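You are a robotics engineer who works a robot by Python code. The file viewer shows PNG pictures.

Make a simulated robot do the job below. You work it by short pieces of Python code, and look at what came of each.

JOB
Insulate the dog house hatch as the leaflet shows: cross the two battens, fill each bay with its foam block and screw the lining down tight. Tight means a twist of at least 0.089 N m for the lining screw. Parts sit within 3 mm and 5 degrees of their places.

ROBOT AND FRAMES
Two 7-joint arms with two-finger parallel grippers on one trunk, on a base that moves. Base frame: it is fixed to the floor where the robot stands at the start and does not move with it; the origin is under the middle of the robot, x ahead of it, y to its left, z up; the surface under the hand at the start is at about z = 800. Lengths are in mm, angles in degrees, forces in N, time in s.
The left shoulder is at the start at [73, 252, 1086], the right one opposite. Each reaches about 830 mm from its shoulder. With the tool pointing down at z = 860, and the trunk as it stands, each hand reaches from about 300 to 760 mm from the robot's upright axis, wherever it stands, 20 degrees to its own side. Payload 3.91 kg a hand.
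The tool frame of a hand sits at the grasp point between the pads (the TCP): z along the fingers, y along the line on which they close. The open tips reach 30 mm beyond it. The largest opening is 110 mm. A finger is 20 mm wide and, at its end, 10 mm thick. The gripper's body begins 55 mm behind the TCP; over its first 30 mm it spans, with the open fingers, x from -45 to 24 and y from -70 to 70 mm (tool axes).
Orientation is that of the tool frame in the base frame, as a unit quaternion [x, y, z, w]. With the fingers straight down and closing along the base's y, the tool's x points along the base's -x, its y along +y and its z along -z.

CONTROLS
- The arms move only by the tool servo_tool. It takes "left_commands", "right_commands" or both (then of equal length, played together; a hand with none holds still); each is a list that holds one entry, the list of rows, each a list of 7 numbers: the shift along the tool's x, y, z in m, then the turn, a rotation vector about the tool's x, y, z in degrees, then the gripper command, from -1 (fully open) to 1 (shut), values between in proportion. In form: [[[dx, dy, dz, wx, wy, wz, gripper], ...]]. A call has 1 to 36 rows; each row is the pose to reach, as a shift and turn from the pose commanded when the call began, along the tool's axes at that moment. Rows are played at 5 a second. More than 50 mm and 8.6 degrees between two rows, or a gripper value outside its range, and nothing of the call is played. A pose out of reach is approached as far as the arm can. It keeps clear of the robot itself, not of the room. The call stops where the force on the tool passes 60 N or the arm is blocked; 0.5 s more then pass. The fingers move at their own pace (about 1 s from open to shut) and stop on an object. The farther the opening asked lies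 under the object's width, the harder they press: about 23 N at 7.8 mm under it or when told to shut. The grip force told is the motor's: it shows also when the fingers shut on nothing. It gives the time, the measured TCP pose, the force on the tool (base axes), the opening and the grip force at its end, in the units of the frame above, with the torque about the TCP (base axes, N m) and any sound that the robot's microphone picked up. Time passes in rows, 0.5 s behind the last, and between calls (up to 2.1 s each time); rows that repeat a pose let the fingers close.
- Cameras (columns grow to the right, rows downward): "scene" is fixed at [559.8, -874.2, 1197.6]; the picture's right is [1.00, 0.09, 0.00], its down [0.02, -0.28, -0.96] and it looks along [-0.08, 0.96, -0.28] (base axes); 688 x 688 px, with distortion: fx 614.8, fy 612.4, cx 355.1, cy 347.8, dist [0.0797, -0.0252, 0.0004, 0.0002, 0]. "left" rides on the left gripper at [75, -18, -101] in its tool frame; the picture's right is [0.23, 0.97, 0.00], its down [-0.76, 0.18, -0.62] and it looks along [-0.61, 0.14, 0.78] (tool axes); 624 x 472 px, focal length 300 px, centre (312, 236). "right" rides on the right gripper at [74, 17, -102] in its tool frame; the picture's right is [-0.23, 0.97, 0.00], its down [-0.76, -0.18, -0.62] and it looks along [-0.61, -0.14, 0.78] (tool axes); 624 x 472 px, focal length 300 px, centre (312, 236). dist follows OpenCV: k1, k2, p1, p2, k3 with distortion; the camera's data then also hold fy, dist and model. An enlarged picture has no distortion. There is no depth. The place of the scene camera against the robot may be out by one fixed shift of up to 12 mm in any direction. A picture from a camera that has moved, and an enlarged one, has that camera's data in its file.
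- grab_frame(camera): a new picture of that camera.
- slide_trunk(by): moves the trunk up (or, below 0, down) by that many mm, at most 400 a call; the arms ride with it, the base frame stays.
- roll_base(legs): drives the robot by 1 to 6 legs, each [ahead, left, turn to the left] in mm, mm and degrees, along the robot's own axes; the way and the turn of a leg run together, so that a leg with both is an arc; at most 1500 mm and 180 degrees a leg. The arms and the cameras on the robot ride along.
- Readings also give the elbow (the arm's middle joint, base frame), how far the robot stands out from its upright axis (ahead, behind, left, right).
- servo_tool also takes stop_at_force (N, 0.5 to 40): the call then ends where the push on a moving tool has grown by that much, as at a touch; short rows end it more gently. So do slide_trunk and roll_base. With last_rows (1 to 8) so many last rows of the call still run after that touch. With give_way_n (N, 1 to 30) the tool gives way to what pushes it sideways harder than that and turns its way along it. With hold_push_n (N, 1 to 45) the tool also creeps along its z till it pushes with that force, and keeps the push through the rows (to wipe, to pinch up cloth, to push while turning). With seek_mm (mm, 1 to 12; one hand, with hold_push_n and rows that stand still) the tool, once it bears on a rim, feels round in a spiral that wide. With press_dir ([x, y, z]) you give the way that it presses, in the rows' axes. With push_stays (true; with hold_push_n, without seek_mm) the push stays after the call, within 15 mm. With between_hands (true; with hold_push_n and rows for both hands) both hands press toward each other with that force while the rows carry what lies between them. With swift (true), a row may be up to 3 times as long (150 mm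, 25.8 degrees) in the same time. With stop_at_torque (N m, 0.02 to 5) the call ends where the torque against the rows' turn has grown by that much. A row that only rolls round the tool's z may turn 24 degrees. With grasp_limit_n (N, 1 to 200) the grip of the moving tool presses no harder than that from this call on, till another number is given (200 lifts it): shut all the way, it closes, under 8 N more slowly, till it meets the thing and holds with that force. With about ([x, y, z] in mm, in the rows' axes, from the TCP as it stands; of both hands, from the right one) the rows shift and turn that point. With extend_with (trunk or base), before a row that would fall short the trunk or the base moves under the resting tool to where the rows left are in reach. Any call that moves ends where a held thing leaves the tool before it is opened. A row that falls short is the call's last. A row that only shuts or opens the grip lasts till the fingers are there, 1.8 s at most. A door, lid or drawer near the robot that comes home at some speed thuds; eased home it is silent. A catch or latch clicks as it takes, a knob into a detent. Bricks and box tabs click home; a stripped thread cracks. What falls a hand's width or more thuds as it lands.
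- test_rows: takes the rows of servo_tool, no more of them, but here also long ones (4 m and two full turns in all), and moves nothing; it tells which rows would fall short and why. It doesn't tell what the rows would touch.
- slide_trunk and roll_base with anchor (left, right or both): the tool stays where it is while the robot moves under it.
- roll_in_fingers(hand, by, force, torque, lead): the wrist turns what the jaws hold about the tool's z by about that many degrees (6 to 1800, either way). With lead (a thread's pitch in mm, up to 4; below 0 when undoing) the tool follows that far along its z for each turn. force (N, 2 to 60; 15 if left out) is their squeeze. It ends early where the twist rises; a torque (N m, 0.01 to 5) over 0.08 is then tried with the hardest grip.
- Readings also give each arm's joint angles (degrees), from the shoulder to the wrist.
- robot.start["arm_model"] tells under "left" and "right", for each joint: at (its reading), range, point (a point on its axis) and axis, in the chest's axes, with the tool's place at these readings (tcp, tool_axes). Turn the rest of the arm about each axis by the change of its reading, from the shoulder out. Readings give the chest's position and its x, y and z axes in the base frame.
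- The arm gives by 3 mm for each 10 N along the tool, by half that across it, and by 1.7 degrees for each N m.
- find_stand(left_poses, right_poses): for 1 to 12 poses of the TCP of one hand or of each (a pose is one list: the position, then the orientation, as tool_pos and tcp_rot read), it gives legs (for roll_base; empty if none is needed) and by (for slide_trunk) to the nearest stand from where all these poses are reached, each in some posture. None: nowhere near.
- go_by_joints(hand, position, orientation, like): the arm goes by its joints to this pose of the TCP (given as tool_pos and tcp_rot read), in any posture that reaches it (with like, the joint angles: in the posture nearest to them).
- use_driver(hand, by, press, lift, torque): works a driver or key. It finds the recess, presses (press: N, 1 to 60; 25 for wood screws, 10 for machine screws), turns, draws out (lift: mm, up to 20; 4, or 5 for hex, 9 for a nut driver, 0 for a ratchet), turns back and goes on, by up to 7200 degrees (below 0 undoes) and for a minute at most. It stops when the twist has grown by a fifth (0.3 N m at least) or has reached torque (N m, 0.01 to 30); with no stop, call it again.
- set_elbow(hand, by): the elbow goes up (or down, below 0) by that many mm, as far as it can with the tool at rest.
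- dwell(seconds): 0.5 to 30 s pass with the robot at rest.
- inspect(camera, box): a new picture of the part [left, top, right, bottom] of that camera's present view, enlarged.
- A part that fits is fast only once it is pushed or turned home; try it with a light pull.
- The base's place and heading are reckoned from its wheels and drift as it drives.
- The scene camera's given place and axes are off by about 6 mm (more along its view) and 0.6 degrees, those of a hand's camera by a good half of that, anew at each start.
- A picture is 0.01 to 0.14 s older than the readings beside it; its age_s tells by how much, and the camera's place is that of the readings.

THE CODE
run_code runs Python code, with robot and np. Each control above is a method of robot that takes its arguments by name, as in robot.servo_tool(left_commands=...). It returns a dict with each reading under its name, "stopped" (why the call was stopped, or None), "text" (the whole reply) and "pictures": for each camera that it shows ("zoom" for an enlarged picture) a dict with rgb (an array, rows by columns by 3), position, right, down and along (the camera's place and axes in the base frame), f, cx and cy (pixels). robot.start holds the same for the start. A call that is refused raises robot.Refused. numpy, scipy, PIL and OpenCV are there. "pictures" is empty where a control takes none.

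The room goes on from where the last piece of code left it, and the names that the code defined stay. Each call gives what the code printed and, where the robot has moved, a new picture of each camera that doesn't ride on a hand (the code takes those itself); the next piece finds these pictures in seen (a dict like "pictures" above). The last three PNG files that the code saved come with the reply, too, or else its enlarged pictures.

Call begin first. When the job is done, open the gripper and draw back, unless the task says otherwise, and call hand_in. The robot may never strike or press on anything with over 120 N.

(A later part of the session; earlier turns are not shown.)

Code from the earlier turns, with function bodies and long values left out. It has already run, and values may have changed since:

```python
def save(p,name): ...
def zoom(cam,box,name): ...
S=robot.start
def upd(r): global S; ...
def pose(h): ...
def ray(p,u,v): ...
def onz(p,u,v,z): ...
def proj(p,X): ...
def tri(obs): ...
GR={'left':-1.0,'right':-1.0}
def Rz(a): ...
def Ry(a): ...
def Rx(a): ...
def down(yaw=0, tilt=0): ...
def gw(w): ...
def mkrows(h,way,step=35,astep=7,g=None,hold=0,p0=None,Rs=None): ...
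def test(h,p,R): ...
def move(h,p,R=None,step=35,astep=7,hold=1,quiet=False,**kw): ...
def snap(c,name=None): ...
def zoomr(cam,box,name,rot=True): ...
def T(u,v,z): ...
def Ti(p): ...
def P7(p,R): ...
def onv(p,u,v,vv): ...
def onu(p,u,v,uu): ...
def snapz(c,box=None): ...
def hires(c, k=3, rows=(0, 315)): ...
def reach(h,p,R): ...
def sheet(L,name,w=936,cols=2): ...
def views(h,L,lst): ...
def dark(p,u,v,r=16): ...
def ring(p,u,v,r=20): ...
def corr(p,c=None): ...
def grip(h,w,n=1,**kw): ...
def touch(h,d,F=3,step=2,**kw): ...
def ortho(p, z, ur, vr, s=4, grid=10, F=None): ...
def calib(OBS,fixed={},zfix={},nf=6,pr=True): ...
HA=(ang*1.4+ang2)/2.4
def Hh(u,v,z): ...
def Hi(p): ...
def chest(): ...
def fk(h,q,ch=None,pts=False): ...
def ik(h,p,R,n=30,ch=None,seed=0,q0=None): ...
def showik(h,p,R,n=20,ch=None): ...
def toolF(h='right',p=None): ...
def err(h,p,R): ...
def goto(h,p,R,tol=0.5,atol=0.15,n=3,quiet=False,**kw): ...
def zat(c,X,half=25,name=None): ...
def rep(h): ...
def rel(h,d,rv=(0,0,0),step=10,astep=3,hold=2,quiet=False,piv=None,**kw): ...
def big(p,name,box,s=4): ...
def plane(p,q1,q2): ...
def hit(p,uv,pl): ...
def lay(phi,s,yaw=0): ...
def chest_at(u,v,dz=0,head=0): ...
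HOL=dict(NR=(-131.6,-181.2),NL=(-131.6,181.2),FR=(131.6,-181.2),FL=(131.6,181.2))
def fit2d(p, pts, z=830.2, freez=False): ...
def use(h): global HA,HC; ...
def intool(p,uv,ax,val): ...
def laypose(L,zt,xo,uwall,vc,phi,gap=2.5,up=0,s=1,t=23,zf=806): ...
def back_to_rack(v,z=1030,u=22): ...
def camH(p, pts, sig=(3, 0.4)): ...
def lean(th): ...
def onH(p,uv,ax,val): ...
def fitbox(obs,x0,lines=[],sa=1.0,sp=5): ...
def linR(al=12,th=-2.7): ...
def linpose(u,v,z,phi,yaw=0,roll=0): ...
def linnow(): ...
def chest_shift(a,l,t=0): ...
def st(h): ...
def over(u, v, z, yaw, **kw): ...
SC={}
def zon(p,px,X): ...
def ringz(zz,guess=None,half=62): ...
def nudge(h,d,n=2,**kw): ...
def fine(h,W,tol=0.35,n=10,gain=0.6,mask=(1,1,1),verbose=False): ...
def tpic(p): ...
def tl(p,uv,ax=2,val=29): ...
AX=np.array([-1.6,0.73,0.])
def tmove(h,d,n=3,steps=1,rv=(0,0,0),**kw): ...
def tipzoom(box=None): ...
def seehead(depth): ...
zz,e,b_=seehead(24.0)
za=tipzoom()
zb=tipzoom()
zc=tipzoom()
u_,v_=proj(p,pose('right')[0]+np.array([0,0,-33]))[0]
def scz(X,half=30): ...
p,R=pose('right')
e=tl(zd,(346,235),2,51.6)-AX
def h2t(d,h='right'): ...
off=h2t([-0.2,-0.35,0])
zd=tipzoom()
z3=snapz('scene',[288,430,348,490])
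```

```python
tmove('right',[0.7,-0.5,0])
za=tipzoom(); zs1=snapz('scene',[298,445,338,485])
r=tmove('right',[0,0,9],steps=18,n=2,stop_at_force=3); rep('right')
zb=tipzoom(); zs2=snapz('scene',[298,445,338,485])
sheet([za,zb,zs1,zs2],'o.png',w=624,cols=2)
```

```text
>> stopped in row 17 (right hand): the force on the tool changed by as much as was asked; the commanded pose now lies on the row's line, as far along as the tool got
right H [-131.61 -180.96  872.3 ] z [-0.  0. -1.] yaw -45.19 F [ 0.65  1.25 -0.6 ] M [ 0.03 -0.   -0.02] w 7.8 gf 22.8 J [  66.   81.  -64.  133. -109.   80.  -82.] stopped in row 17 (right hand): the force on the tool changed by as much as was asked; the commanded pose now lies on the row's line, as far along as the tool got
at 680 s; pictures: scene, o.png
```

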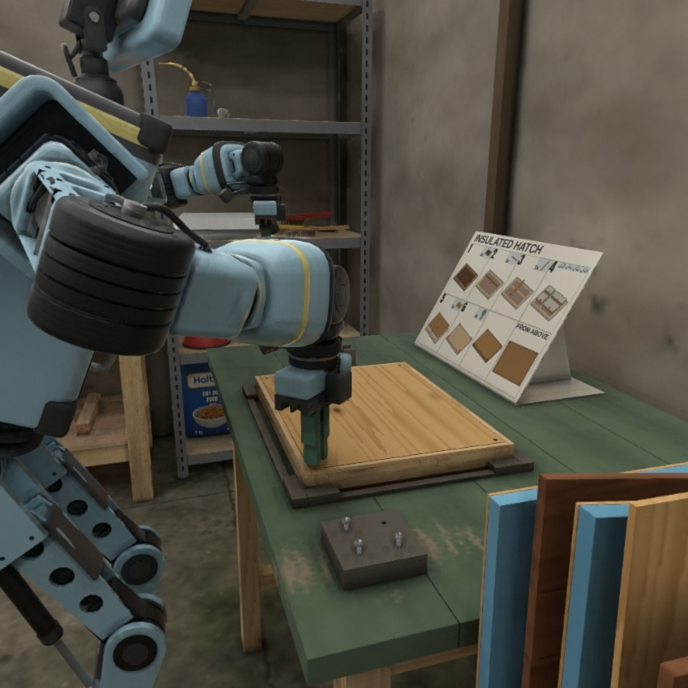

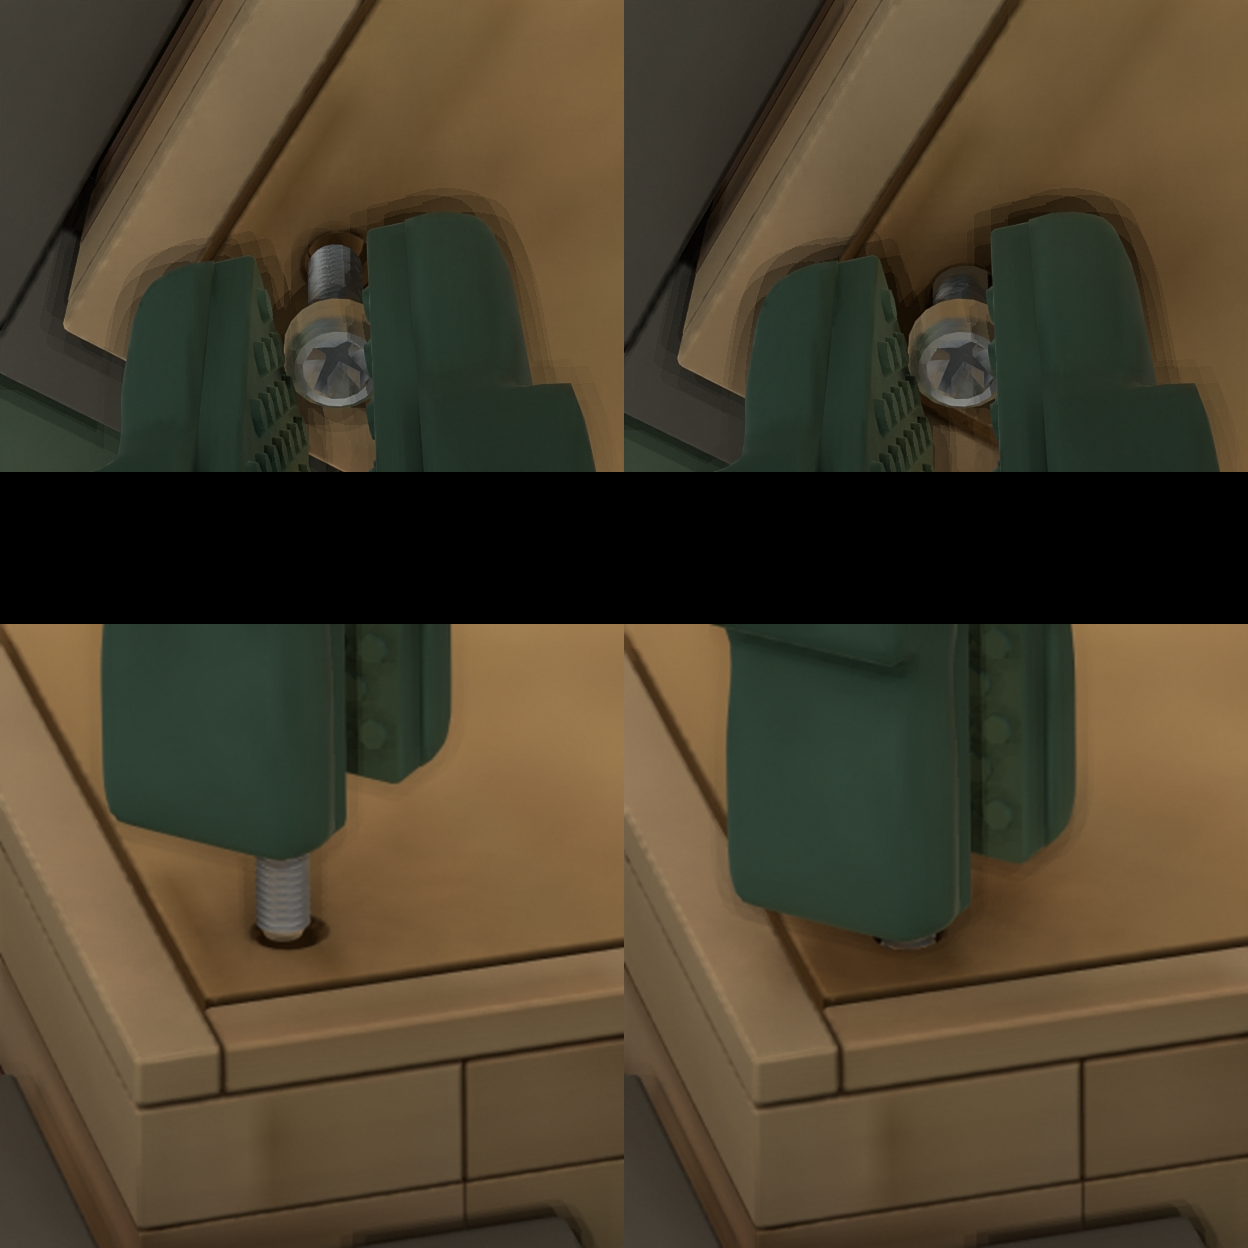

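```python
rows=[[0,0,0,0,0,0,1]]*3+[[0,0,0,0,0,a_,1] for a_ in range(15,241,15)]+[[0,0,0,0,0,240,1]]*2
r=robot.servo_tool(right_commands=[rows],hold_push_n=4,stop_at_torque=0.1); upd(r); print(r['stopped']); rep('right'); print(r.get('right_mean force'))
print([l for l in r['text'].split('\n') if not l.startswith(('left','chest'))])
za=tipzoom(); zs1=snapz('scene',[298,445,338,485])
sheet([za,zs1],'o.png',w=624,cols=2)
```

```text
None
right H [-132.4  -181.27  869.5 ] z [ 0. -0. -1.] yaw 74.67 F [ 1.74 -1.51  5.8 ] M [-0.02 -0.06  0.  ] w 7.8 gf 22.9 J [  51.   80.  -48.  133. -110.   82.  157.] None
[2.5, -0.28, 3.68]
['t: 685.0', 'right_tool_pos: [460.8, -151.9, 869.5]', 'right_tcp_rot: [0.754, -0.656, 0.001, 0.0]', 'right_wrist_force: [2.2, -0.7, 5.8]', 'right_mean force: [2.5, -0.28, 3.68]', 'right_moment: [0.0, -0.06, 0.0]', 'right_width: 7.8', 'right_finger_force: 22.9', 'right_joint angles: [51.3, 79.8, -48.5, 133.2, -110.4, 82.1, 157.2]', 'right_elbow: [355.1, -436.1, 1111.0]', "right joints allow a turn about the tool's z of: [10.0, -330.0]", 'trunk travel left (down, up): [-434.0, 80.0]', 'robot x, y, heading: [21.0, 44.7, 24.2]', 'stands out: [448.0, 280.0, 628.0, 648.0]']
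at 685 s; pictures: scene, o.png
```

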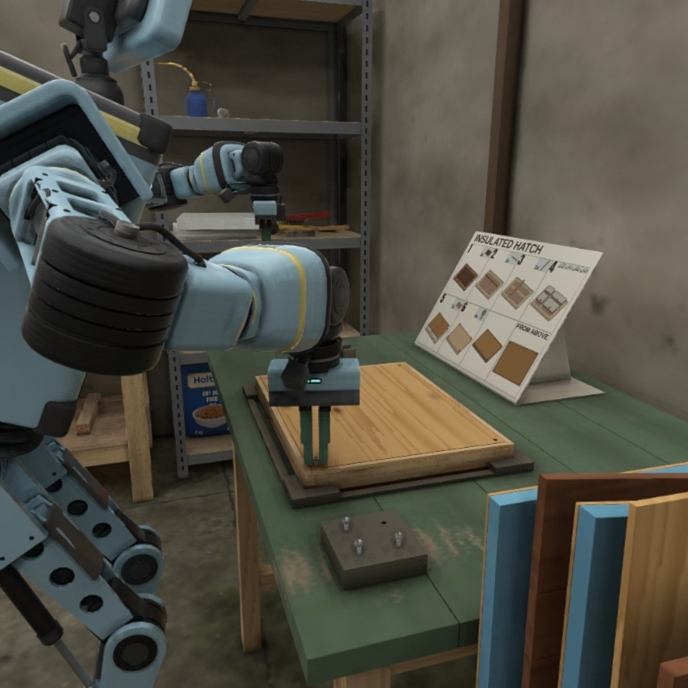

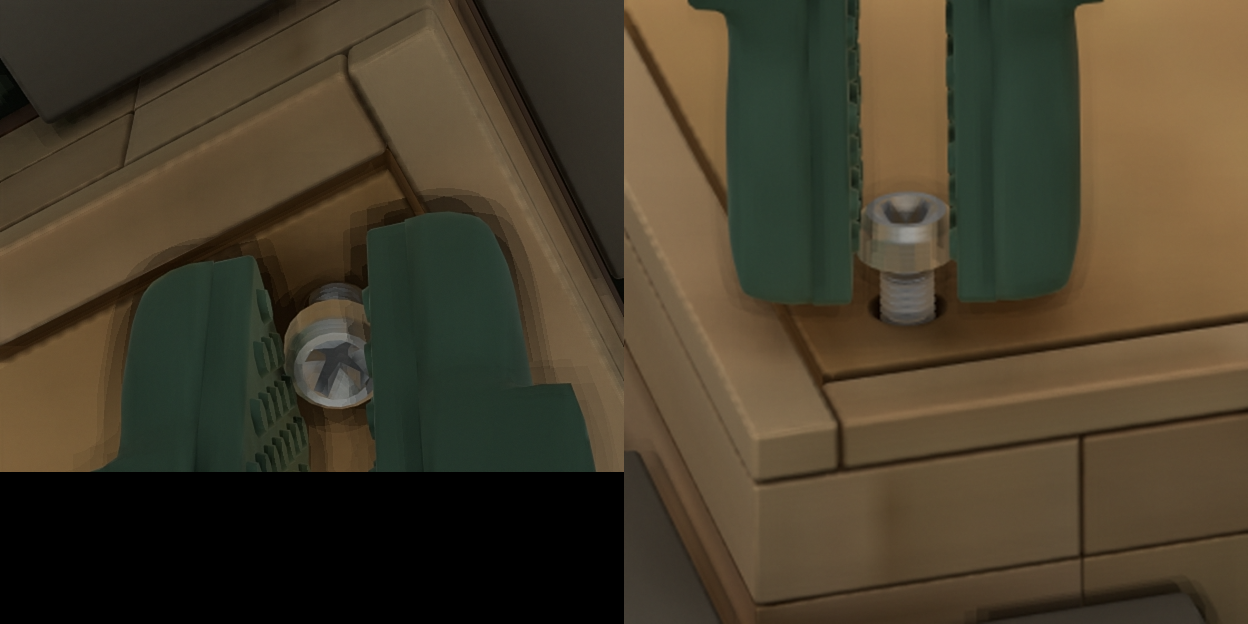

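```python
grip('right',18,n=2)
tmove('right',[0,0,-1.8],n=1)
zs0=snapz('scene',[298,445,338,485])
tmove('right',[0,0,0],rv=(0,0,-180),steps=9,n=2); rep('right')
za=tipzoom(); b_=ringz(za,guess=(335,360),half=80); print(b_,tl(za,b_[1:3],2,25)-AX)
sheet([zs0,za],'o.png',w=624,cols=2)
```

```text
right H [-132.45 -181.14  869.5 ] z [ 0.01 -0.   -1.  ] yaw 74.58 F [-0.15 -0.59 -0.5 ] M [ 0.01 -0.01  0.  ] w 18.0 gf 0.0 J [  51.   80.  -48.  133. -110.   82.  157.] None
right H [-132.65 -181.6   869.2 ] z [ 0.01  0.   -1.  ] yaw -104.77 F [ 0.07  0.41 -0.1 ] M [-0.03  0.01 -0.01] w 18.0 gf 0.1 J [  58.   81.  -56.  133. -110.   80.  -23.] None
(np.float32(37.690525), np.int64(336), np.int64(364), 42) [-0.34  0.03 25.  ]
at 689 s; pictures: scene, o.png
```

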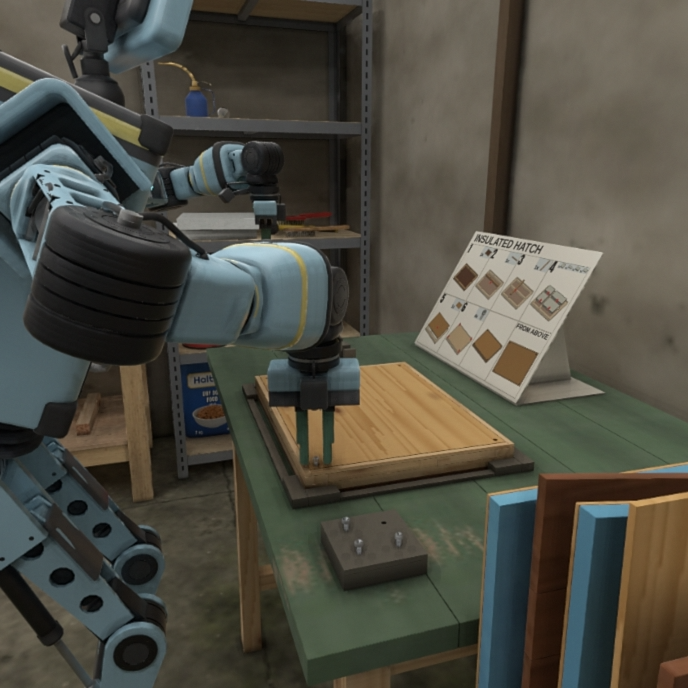

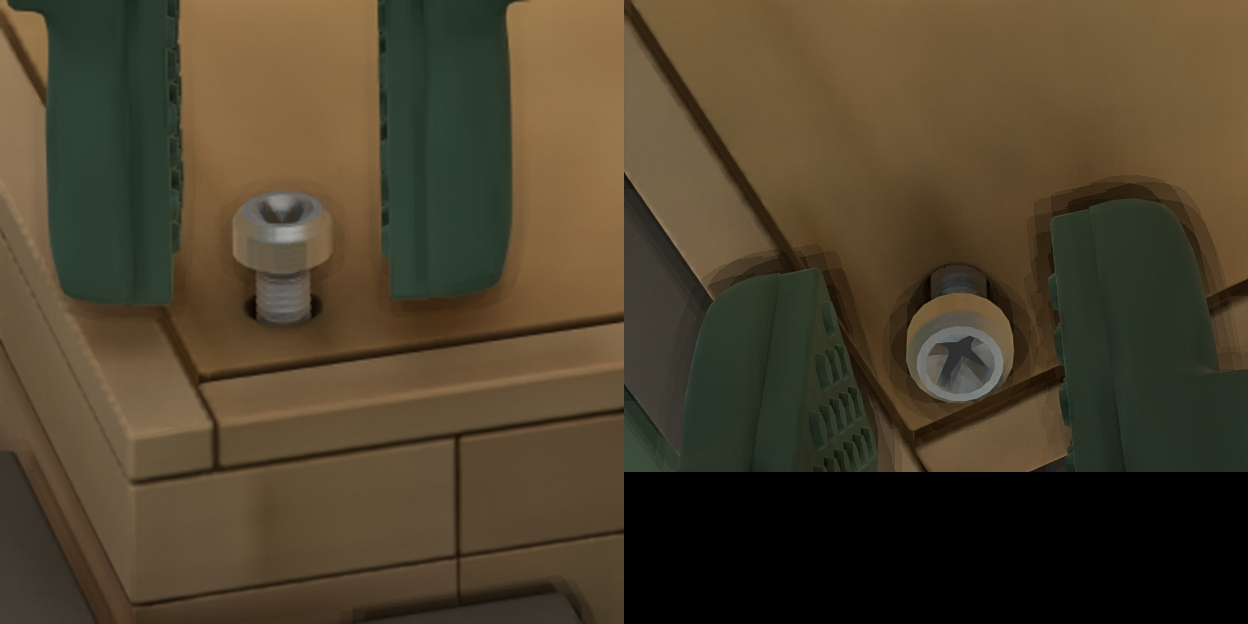

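```python
tmove('right',[0,0,-1.0],n=2)
def brief(r):
    print([l for l in r['text'].split('\n') if not l.startswith(('left_','chest','left j','trunk','robot x','stands'))])
r=robot.roll_in_fingers(hand='right',by=720,lead=0.8,force=15); upd(r); brief(r); rep('right')
GR['right']=gw(S['right_width'])
zs0=snapz('scene',[298,445,338,485]); za=tipzoom()
sheet([zs0,za],'o.png',w=624,cols=2)
```

```text
['t: 732.6', 'right_tool_pos: [461.0, -152.9, 868.2]', 'right_tcp_rot: [0.66, 0.751, 0.001, -0.002]', 'right_wrist_force: [0.1, 1.1, 0.0]', 'right_mean force: [-0.07, 0.12, 0.1]', 'right_moment: [-0.03, -0.01, 0.02]', 'right_width: 14.5', 'right_finger_force: 0.0', 'right_joint angles: [41.1, 78.0, -37.0, 133.1, -110.8, 84.5, -23.7]', 'right_elbow: [350.8, -438.9, 1098.0]', 'fingers rolled: 720.0', 'strokes: 6']
right H [-132.61 -182.27  868.2 ] z [ 0.  0. -1.] yaw -105.90 F [0.53 0.97 0.  ] M [-0.03  0.    0.02] w 14.5 gf 0.0 J [  41.   78.  -37.  133. -111.   84.  -24.] None
at 733 s; pictures: scene, o.png
```

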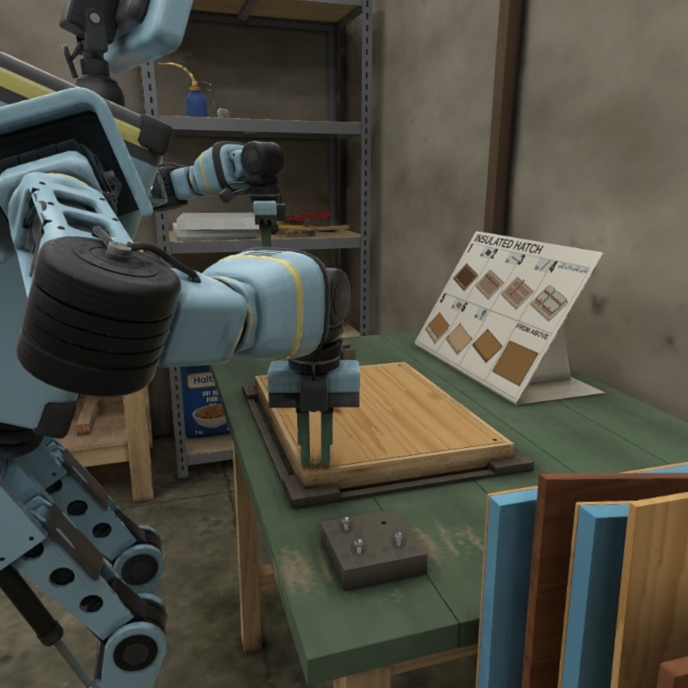

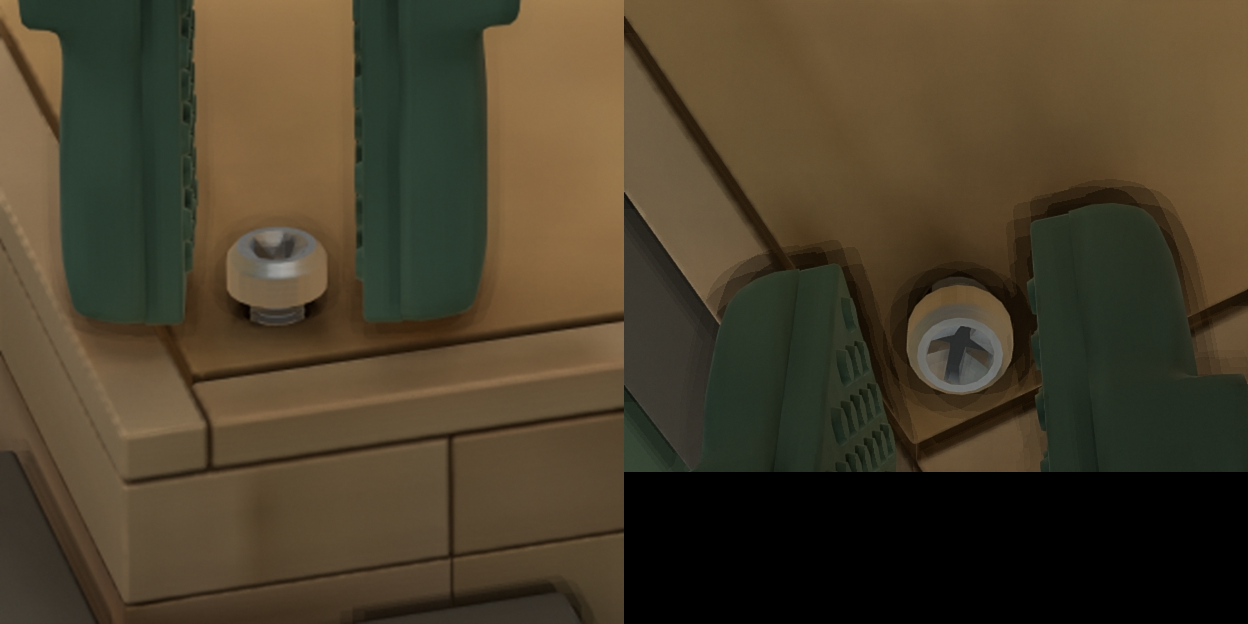

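```python
r=robot.roll_in_fingers(hand='right',by=720,lead=1.4,force=15,torque=0.13); upd(r); brief(r); rep('right')
GR['right']=gw(S['right_width'])
zs0=snapz('scene',[298,445,338,485]); za=tipzoom()
sheet([zs0,za],'o.png',w=624,cols=2)
```

```text
['t: 768.0', 'right_tool_pos: [462.6, -152.7, 866.1]', 'right_tcp_rot: [0.749, -0.663, -0.006, -0.002]', 'right_wrist_force: [0.5, 0.4, 0.5]', 'right_mean force: [-0.05, -0.26, 0.62]', 'right_moment: [0.02, 0.03, 0.0]', 'right_width: 14.7', 'right_finger_force: 0.0', 'right_joint angles: [23.1, 66.2, -13.2, 133.0, -115.7, 96.5, 151.3]', 'right_elbow: [323.2, -430.1, 1032.7]', 'fingers rolled: 720.0', 'strokes: 5']
right H [-131.06 -182.72  866.1 ] z [-0.    0.01 -1.  ] yaw 73.68 F [0.62 0.17 0.5 ] M [0.03 0.02 0.  ] w 14.7 gf 0.0 J [  23.   66.  -13.  133. -116.   96.  151.] None
at 768 s; pictures: scene, o.png
```

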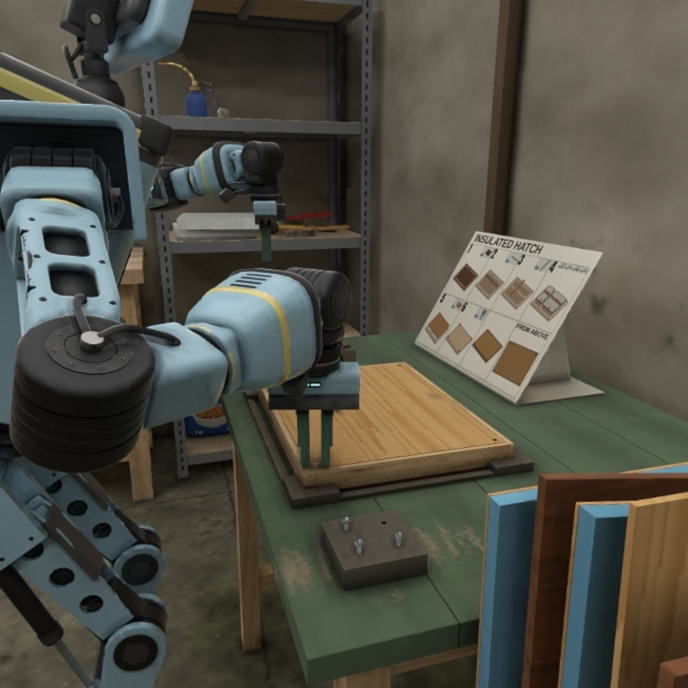

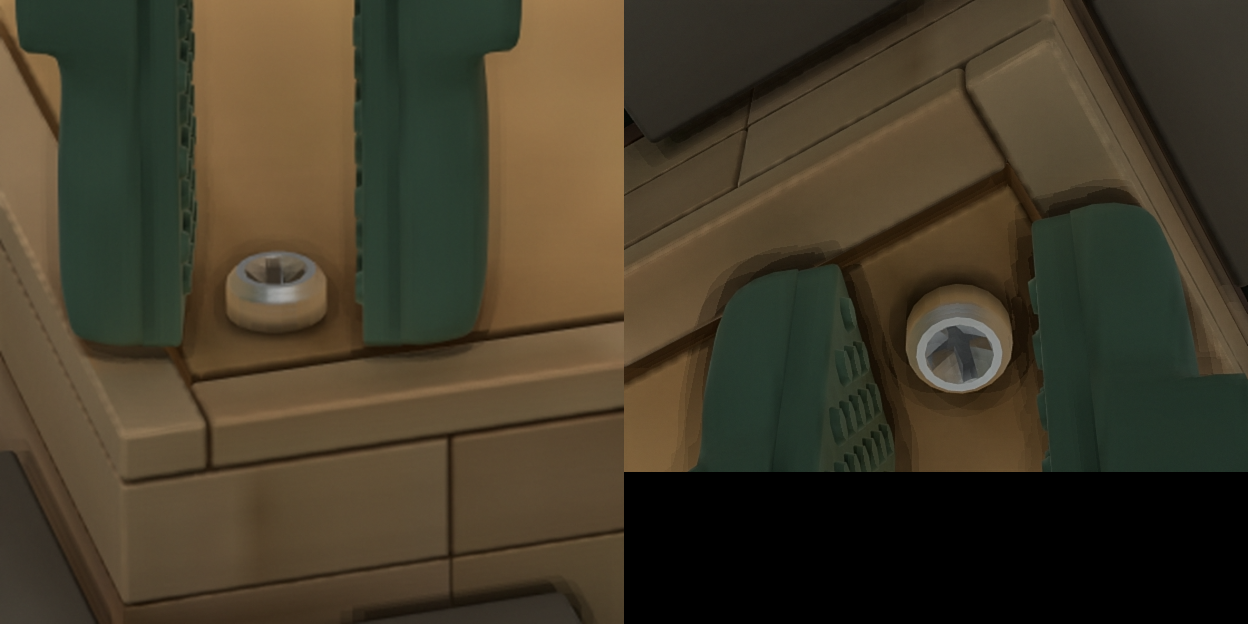

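```python
grip('right',20,n=1)
tmove('right',[0,0,-12],steps=2)
r=robot.set_elbow(hand='right',by=110); upd(r); rep('right'); print(S['right_elbow'])
tmove('right',[0,0,0],rv=(0,0,-180),steps=9,n=2); rep('right')
za=tipzoom(); b_=ringz(za,guess=(325,300),half=100); print(b_)
zs0=snapz('scene',[298,445,338,485])
sheet([zs0,za],'o.png',w=624,cols=2)
```

```text
right H [-130.97 -182.76  866.1 ] z [-0.    0.01 -1.  ] yaw 73.68 F [-1.09  0.25 -0.2 ] M [-0.02 -0.04  0.01] w 19.8 gf 0.2 J [  23.   66.  -13.  133. -116.   96.  151.] None
right H [-133.09 -180.86  878.7 ] z [-0.    0.01 -1.  ] yaw 73.68 F [-0.34 -0.29  0.3 ] M [ 0.03  0.01 -0.03] w 19.8 gf 0.0 J [  80.   83.  -78.  134. -107.   77.  159.] None
[363.7, -437.9, 1141.4]
right H [-131.86 -180.53  876.3 ] z [ 0.    0.01 -1.  ] yaw -106.15 F [ 0.6  -0.37  0.  ] M [-0.   -0.03 -0.01] w 19.8 gf 0.1 J [  83.   83.  -81.  134. -107.   77.  -20.] None
(np.float32(41.953396), np.int64(340), np.int64(303), 40)
at 774 s; pictures: scene, o.png
```

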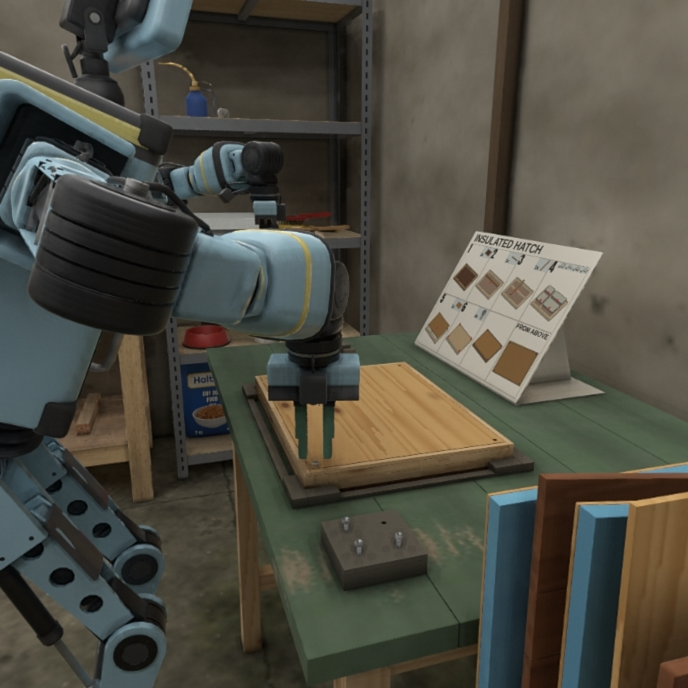

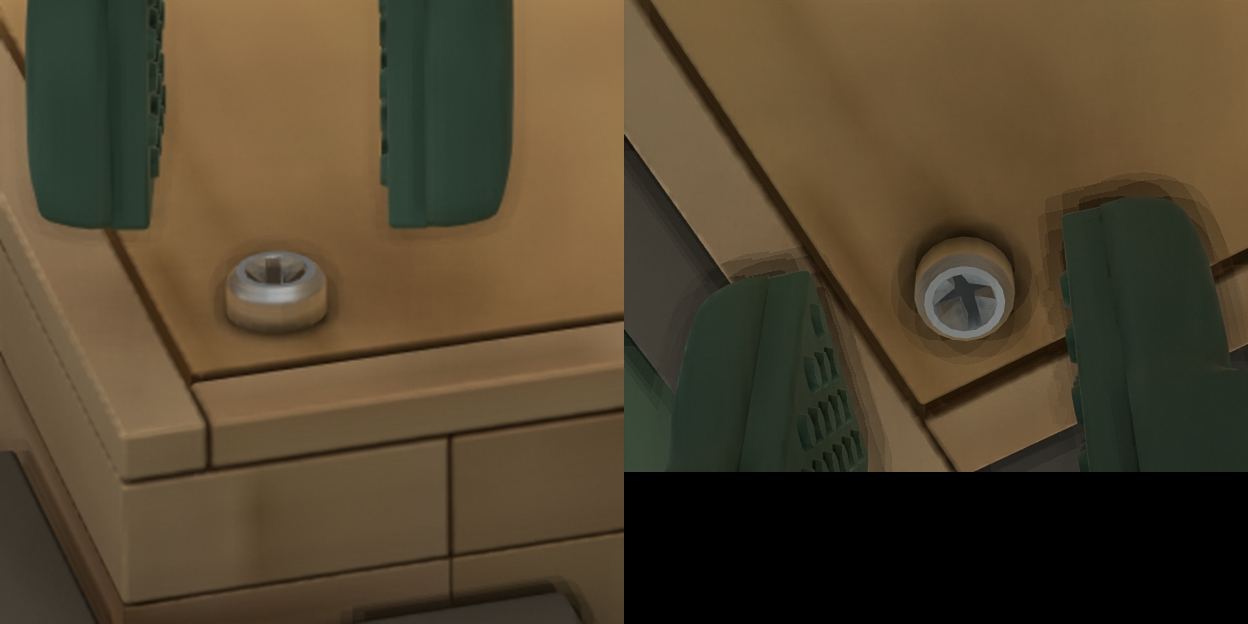

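```python
e=tl(za,b_[1:3],2,37.2)-AX; print(e)
tmove('right',[e[0],e[1],11.2],steps=6,stop_at_force=4)
zb=tipzoom(); b_=ringz(zb,guess=(335,355),half=60); print(b_,tl(zb,b_[1:3],2,26)-AX)
zs0=snapz('scene',[298,445,338,485])
def wrench(h='right',n=6):
    F=[];M=[]
    for i in range(n):
        r=robot.dwell(seconds=0.5); upd(r); F.append(r[h+'_mean force']); M.append(r[h+'_moment'])
    return np.mean(F,0),np.mean(M,0),np.std(M,0)
np.set_printoptions(precision=3,suppress=True)
print('open',wrench())
grip('right',-1,n=3)
print('shut',wrench())
for k in range(3):
    tmove('right',[0,0,0],rv=(0,0,8),steps=4,n=2,stop_at_torque=0.13)
    print(k,wrench(n=5),S['right_joint angles'][6])
zc=tipzoom()
sheet([zs0,zb,zc],'o.png',w=624,cols=3)
```

```text
[-1.24  0.18 37.2 ]
(np.float32(35.8405), np.int64(325), np.int64(351), 42) [ 0.54 -0.73 26.  ]
open (array([0.008, 0.003, 0.097]), array([-0.02 ,  0.007,  0.003]), array([0.018, 0.019, 0.012]))
right H [-130.903 -182.352  866.9  ] z [-0.001  0.011 -1.   ] yaw -106.15 F [ 0.776  0.537 -0.1  ] M [-0.014  0.017 -0.02 ] w 7.5 gf 22.1 J [  82.   82.  -82.  133. -108.   76.  -21.] None
shut (array([ 0.093, -0.253,  0.072]), array([-0.005,  0.005,  0.022]), array([0.018, 0.015, 0.021]))
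0 (array([-0.072, -0.03 ,  0.044]), array([ 0.01 ,  0.006, -0.006]), array([0.022, 0.014, 0.034])) -12.5
1 (array([0.166, 0.234, 0.048]), array([ 0.004, -0.004, -0.004]), array([0.021, 0.016, 0.005])) -4.7
2 (array([-0.02 , -0.184,  2.506]), array([0.012, 0.006, 0.04 ]), array([0.024, 0.023, 0.013])) 3.4
at 795 s; pictures: scene, o.png
```

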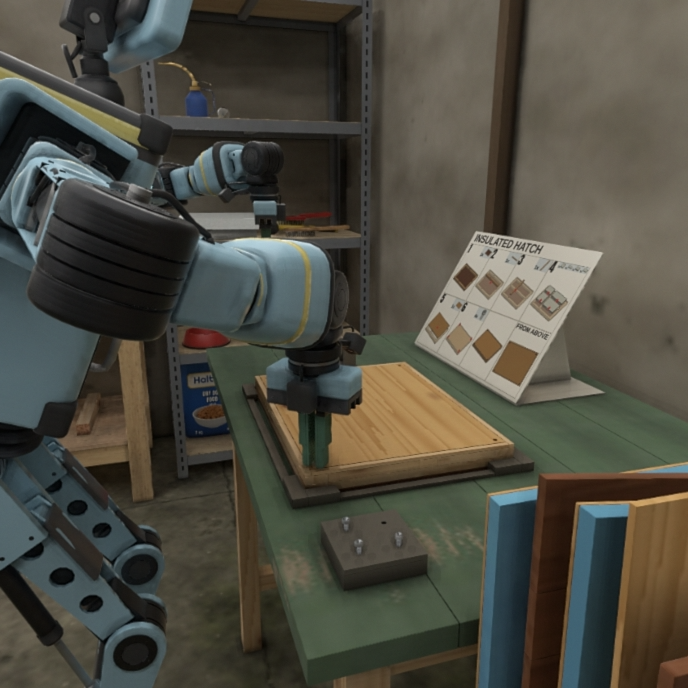

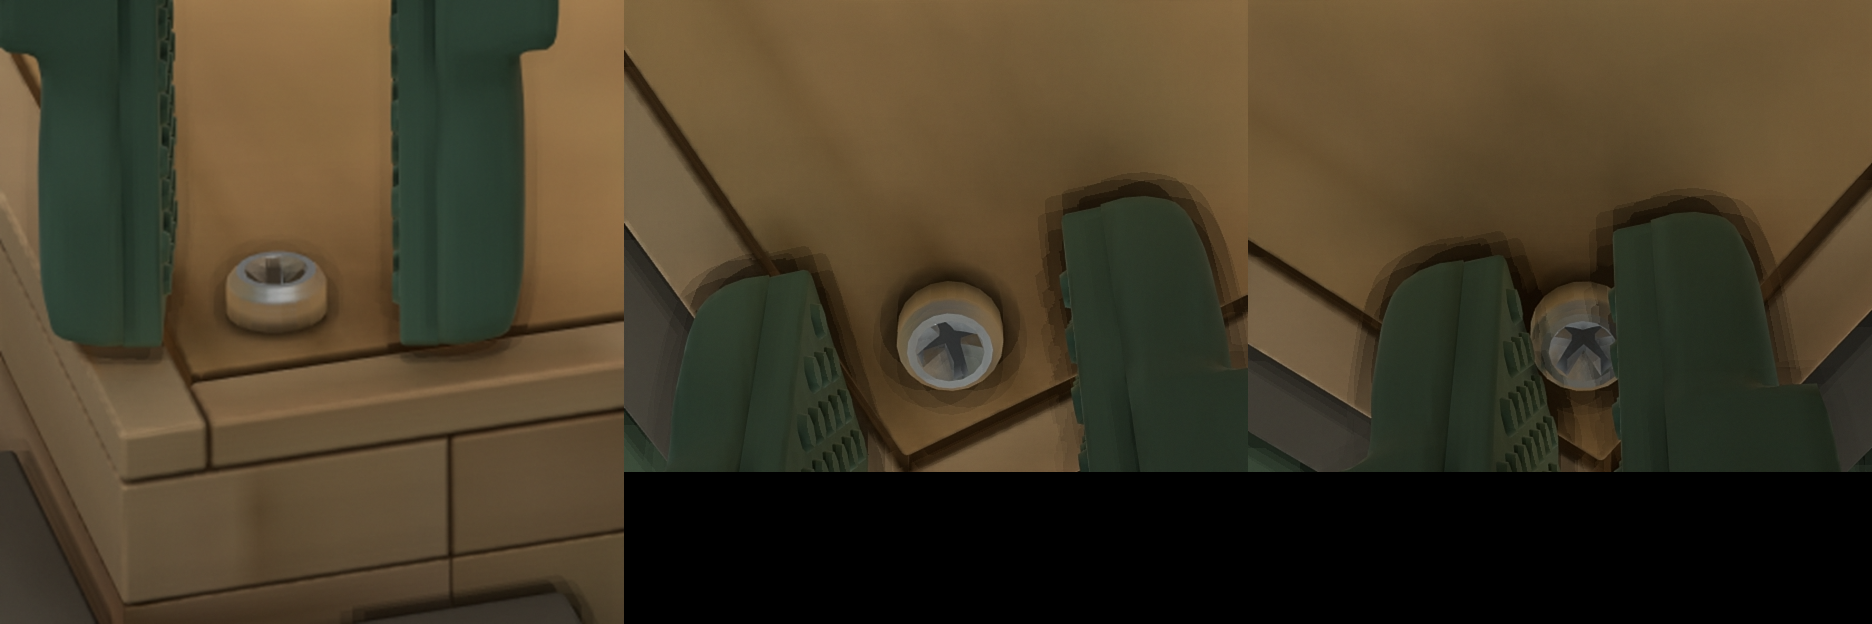

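```python
np.set_printoptions(precision=2,suppress=True)
grip('right',20,n=2)
tmove('right',[0,0,-35],steps=3,n=1)
def zread(h='right'): return pose(h)[0][2]
def pick(nm,yaw=-45):
    use('right')
    if S['right_width']<22: grip('right',24,n=1)
    tgt=SC[nm]+np.array([-1.7,0,0])
    move('right',Hh(tgt[0],tgt[1],905),down(HA+yaw),quiet=True,hold=2)
    move('right',Hh(tgt[0],tgt[1],874),down(HA+yaw),quiet=True,hold=3,step=16)
    zs=[zread()]
    z1=tipzoom(); b_=ringz(z1,guess=(330,300),half=110); e=tl(z1,b_[1:3],2,np.mean(zs)-838.2)-AX; print(e,b_)
    assert np.linalg.norm(e[:2])<6
    tmove('right',[e[0],e[1],0],n=2); zs.append(zread())
    dz=np.mean(zs)-862.6
    tmove('right',[0,0,dz],steps=4,n=2,stop_at_force=4); zs=[z_-dz for z_ in zs]+[zread()]
    for it in range(2):
        z2=tipzoom(); b_=ringz(z2,guess=(335,365),half=50); e=tl(z2,b_[1:3],2,np.mean(zs)-838.2)-AX; print(e,b_,zs)
        if np.linalg.norm(e[:2])<0.5: break
        tmove('right',[e[0]*0.8,e[1]*0.8,0],n=2); zs.append(zread())
    grip('right',12,n=1,quiet=True) if False else grip('right',12,n=1)
    grip('right',-1,n=3)
    z3=tipzoom()
    tmove('right',[0,0,-14],steps=5,n=1,stop_at_force=8)
    tmove('right',[0,0,-30],steps=2,n=2); rep('right')
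    z4=tipzoom()
    sheet([z1,z2,z3,z4],'o.png',w=624,cols=2)
pick('a')
```

```text
right H [-131.4  -182.25  864.4 ] z [-0.    0.01 -1.  ] yaw -130.12 F [ 0.76 -0.    0.5 ] M [-0.01  0.   -0.01] w 19.8 gf 0.1 J [  80.   82.  -80.  133. -108.   76.    3.] None
right H [-131.55 -182.08  902.3 ] z [-0.    0.01 -1.  ] yaw -130.12 F [ 0.08  0.18 -0.4 ] M [-0.02 -0.02 -0.01] w 23.7 gf 0.1 J [  83.   84.  -76.  135. -103.   80.    3.] None
[-1.17  0.85 36.8 ] (np.float32(65.71567), np.int64(347), np.int64(303), 39)
[-0.35 -0.94 24.23] (np.float32(61.819077), np.int64(325), np.int64(371), 42) [np.float64(862.5500000000001), np.float64(862.6500000000001), np.float64(862.1)]
[ 0.44  0.3  23.92] (np.float32(55.397945), np.int64(337), np.int64(362), 42) [np.float64(862.5500000000001), np.float64(862.6500000000001), np.float64(862.1), np.float64(861.2)]
right H [-132.72 -319.39  863.2 ] z [ 0.  0. -1.] yaw -44.85 F [-0.01  0.22 -0.1 ] M [0.03 0.03 0.  ] w 11.8 gf 0.1 J [  83.   96.  -84.  119. -100.   67. -110.] None
right H [-132.72 -319.39  863.2 ] z [ 0.  0. -1.] yaw -44.85 F [-0.08  0.58  0.3 ] M [-0.01 -0.02  0.01] w 8.3 gf 22.9 J [  83.   96.  -84.  119. -100.   67. -110.] None
right H [-131.44 -319.95  907.1 ] z [ 0. -0. -1.] yaw -44.85 F [-0.16  0.39 -1.  ] M [ 0.01 -0.   -0.02] w 8.3 gf 23.4 J [  85.   99.  -79.  121.  -95.   73. -111.] None
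at 808 s; pictures: scene, o.png
```

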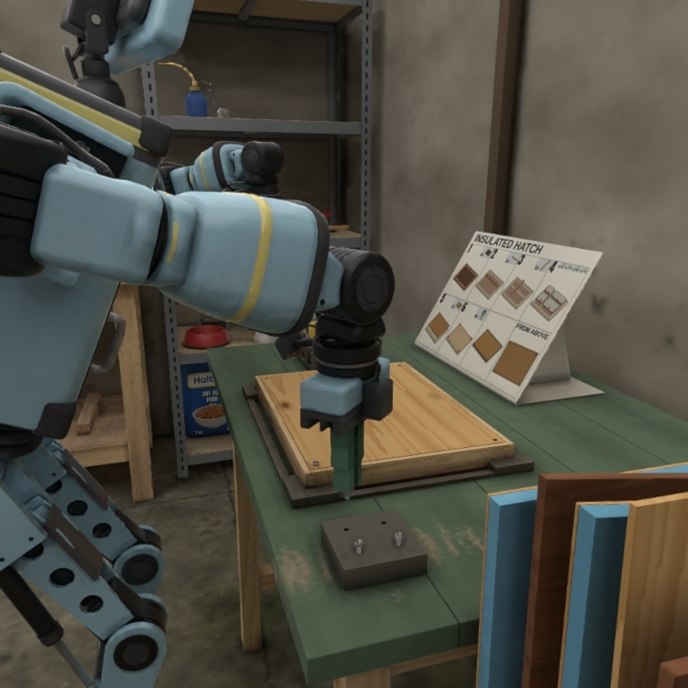

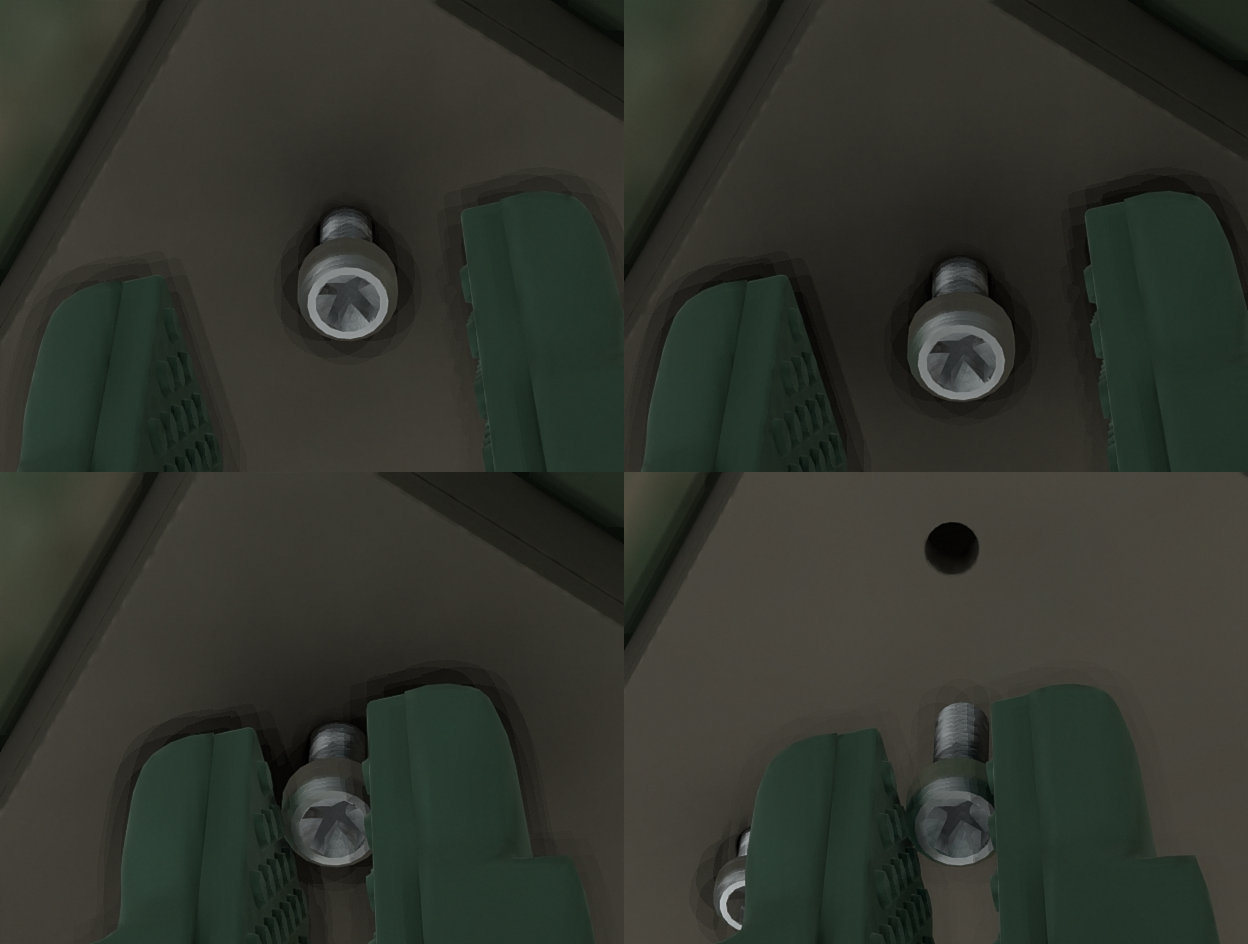

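```python
def carry(k,yaw):
    u,v=HOL[k]
    ok,t_=reach('right',Hh(u,v,915),down(HA+yaw)); assert ok,t_
    move('right',Hh(u,v,915),down(HA+yaw),quiet=True,hold=2)
    move('right',Hh(u,v,888),down(HA+yaw),quiet=True,hold=3,step=14); rep('right')
    print('elbow',Hi(np.array(S['right_elbow'])))
carry('FL',0)
ZS=[zread()]
zd=tipzoom(); zs1=snapz('scene',[378,345,418,385])
sheet([zd,zs1],'o.png',w=624,cols=2)
```

```text
right H [132.22 180.38 888.9 ] z [-0. -0. -1.] yaw 0.03 F [-0.38 -1.14  0.1 ] M [0.02 0.   0.  ] w 8.3 gf 23.0 J [ 100.   -0.  -84.   52. -104.   87. -127.] None
elbow [ -76.69  -44.23 1101.5 ]
at 813 s; pictures: scene, o.png
```

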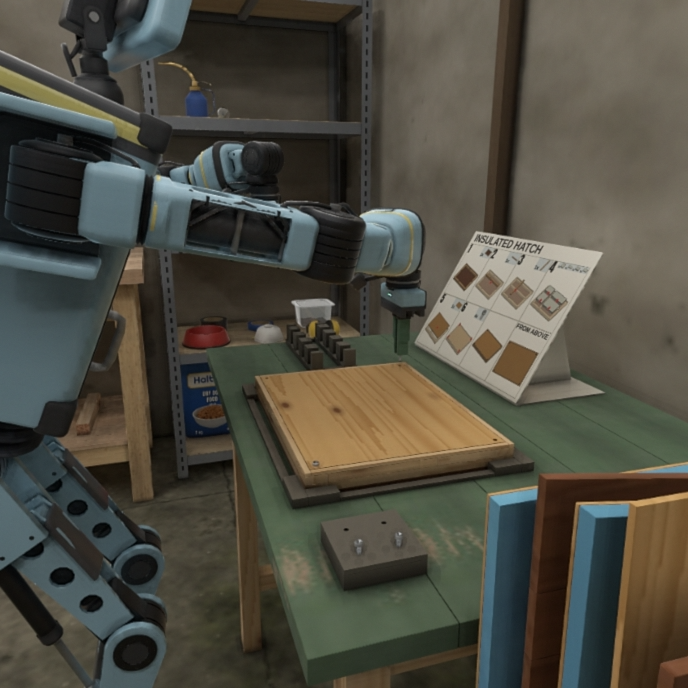

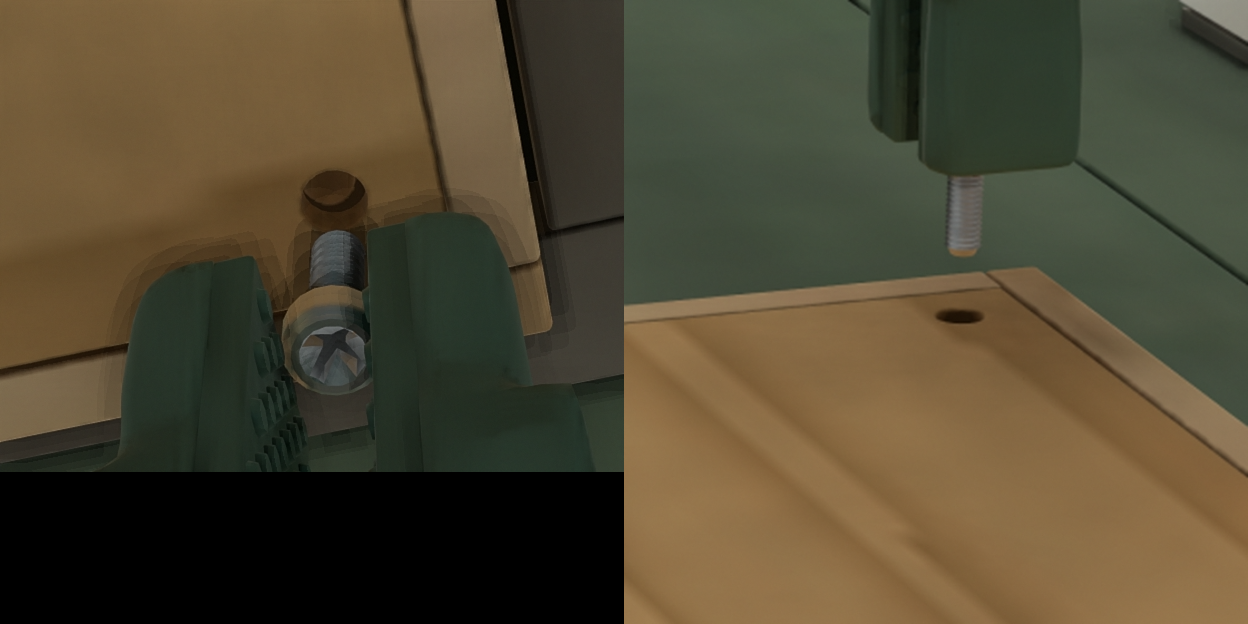

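```python
hole=tl(zd,(335,199),2,53.2); tip=tl(zd,(338,254),2,42.5); print(hole,tip,hole-tip)
off=h2t([-0.2,-0.35,0]); d=(hole-tip)[:2]+off[:2]; print(d)
tmove('right',[d[0],d[1],7],steps=2); rep('right')
zd=tipzoom(); zs1=snapz('scene',[378,345,418,385])
sheet([zd,zs1],'o.png',w=624,cols=2)
```

```text
[-0.23  1.05 53.2 ] [-0.67  1.24 42.5 ] [ 0.44 -0.19 10.7 ]
[ 0.64 -0.54]
right H [130.5  179.92 881.8 ] z [-0. -0. -1.] yaw 0.03 F [0.07 0.41 0.4 ] M [-0.03 -0.04 -0.02] w 8.3 gf 23.6 J [  99.   -0.  -84.   52. -104.   86. -128.] None
at 814 s; pictures: scene, o.png
```

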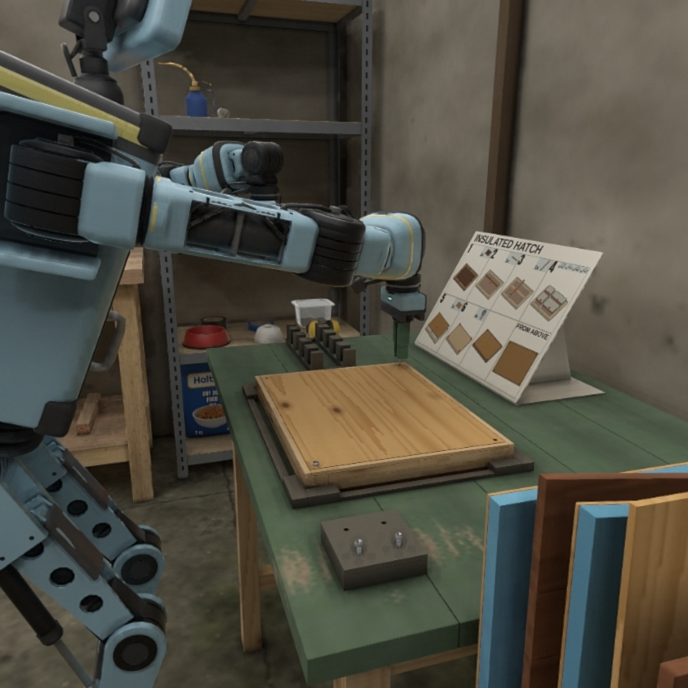

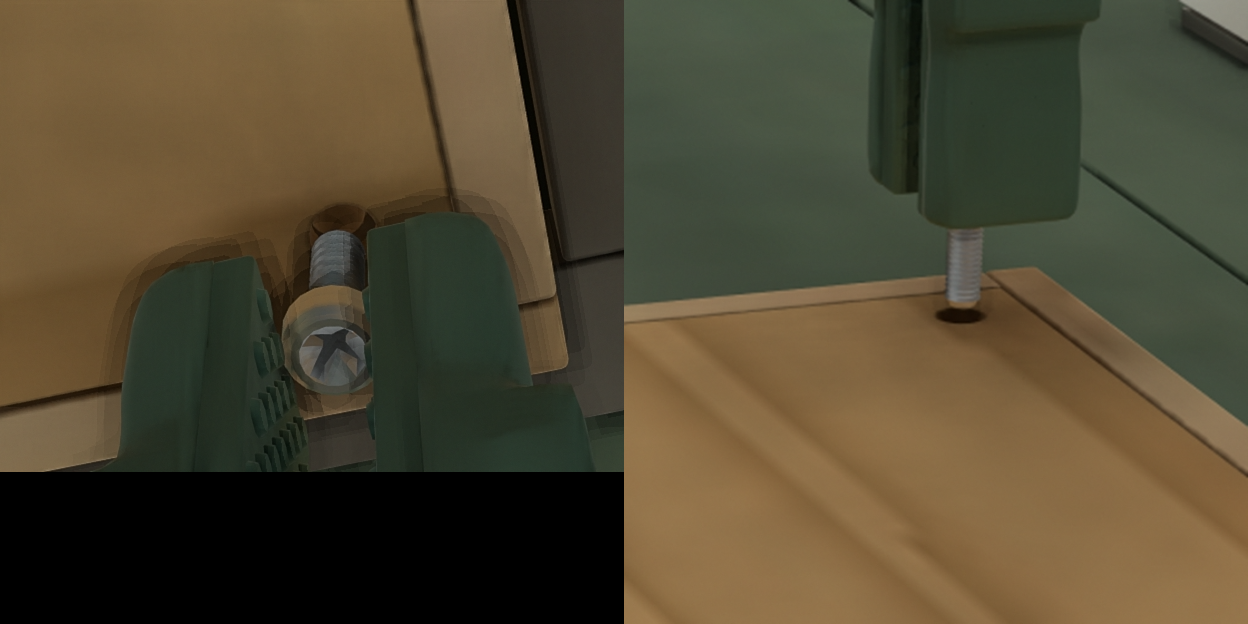

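```python
tmove('right',[0.4,0,0],n=2)
r=tmove('right',[0,0,11],steps=22,n=2,stop_at_force=3); rep('right')
zd=tipzoom(); zs1=snapz('scene',[378,345,418,385])
sheet([zd,zs1],'o.png',w=624,cols=2)
```

```text
>> stopped in row 18 (right hand): the force on the tool changed by as much as was asked; the commanded pose now lies on the row's line, as far along as the tool got
right H [130.59 180.64 872.5 ] z [-0.  0. -1.] yaw 0.03 F [ 0.13  0.81 -0.5 ] M [ 0.01 -0.03  0.02] w 8.3 gf 22.8 J [  98.   -0.  -84.   51. -105.   85. -128.] stopped in row 18 (right hand): the force on the tool changed by as much as was asked; the commanded pose now lies on the row's line, as far along as the tool got
at 819 s; pictures: scene, o.png
```

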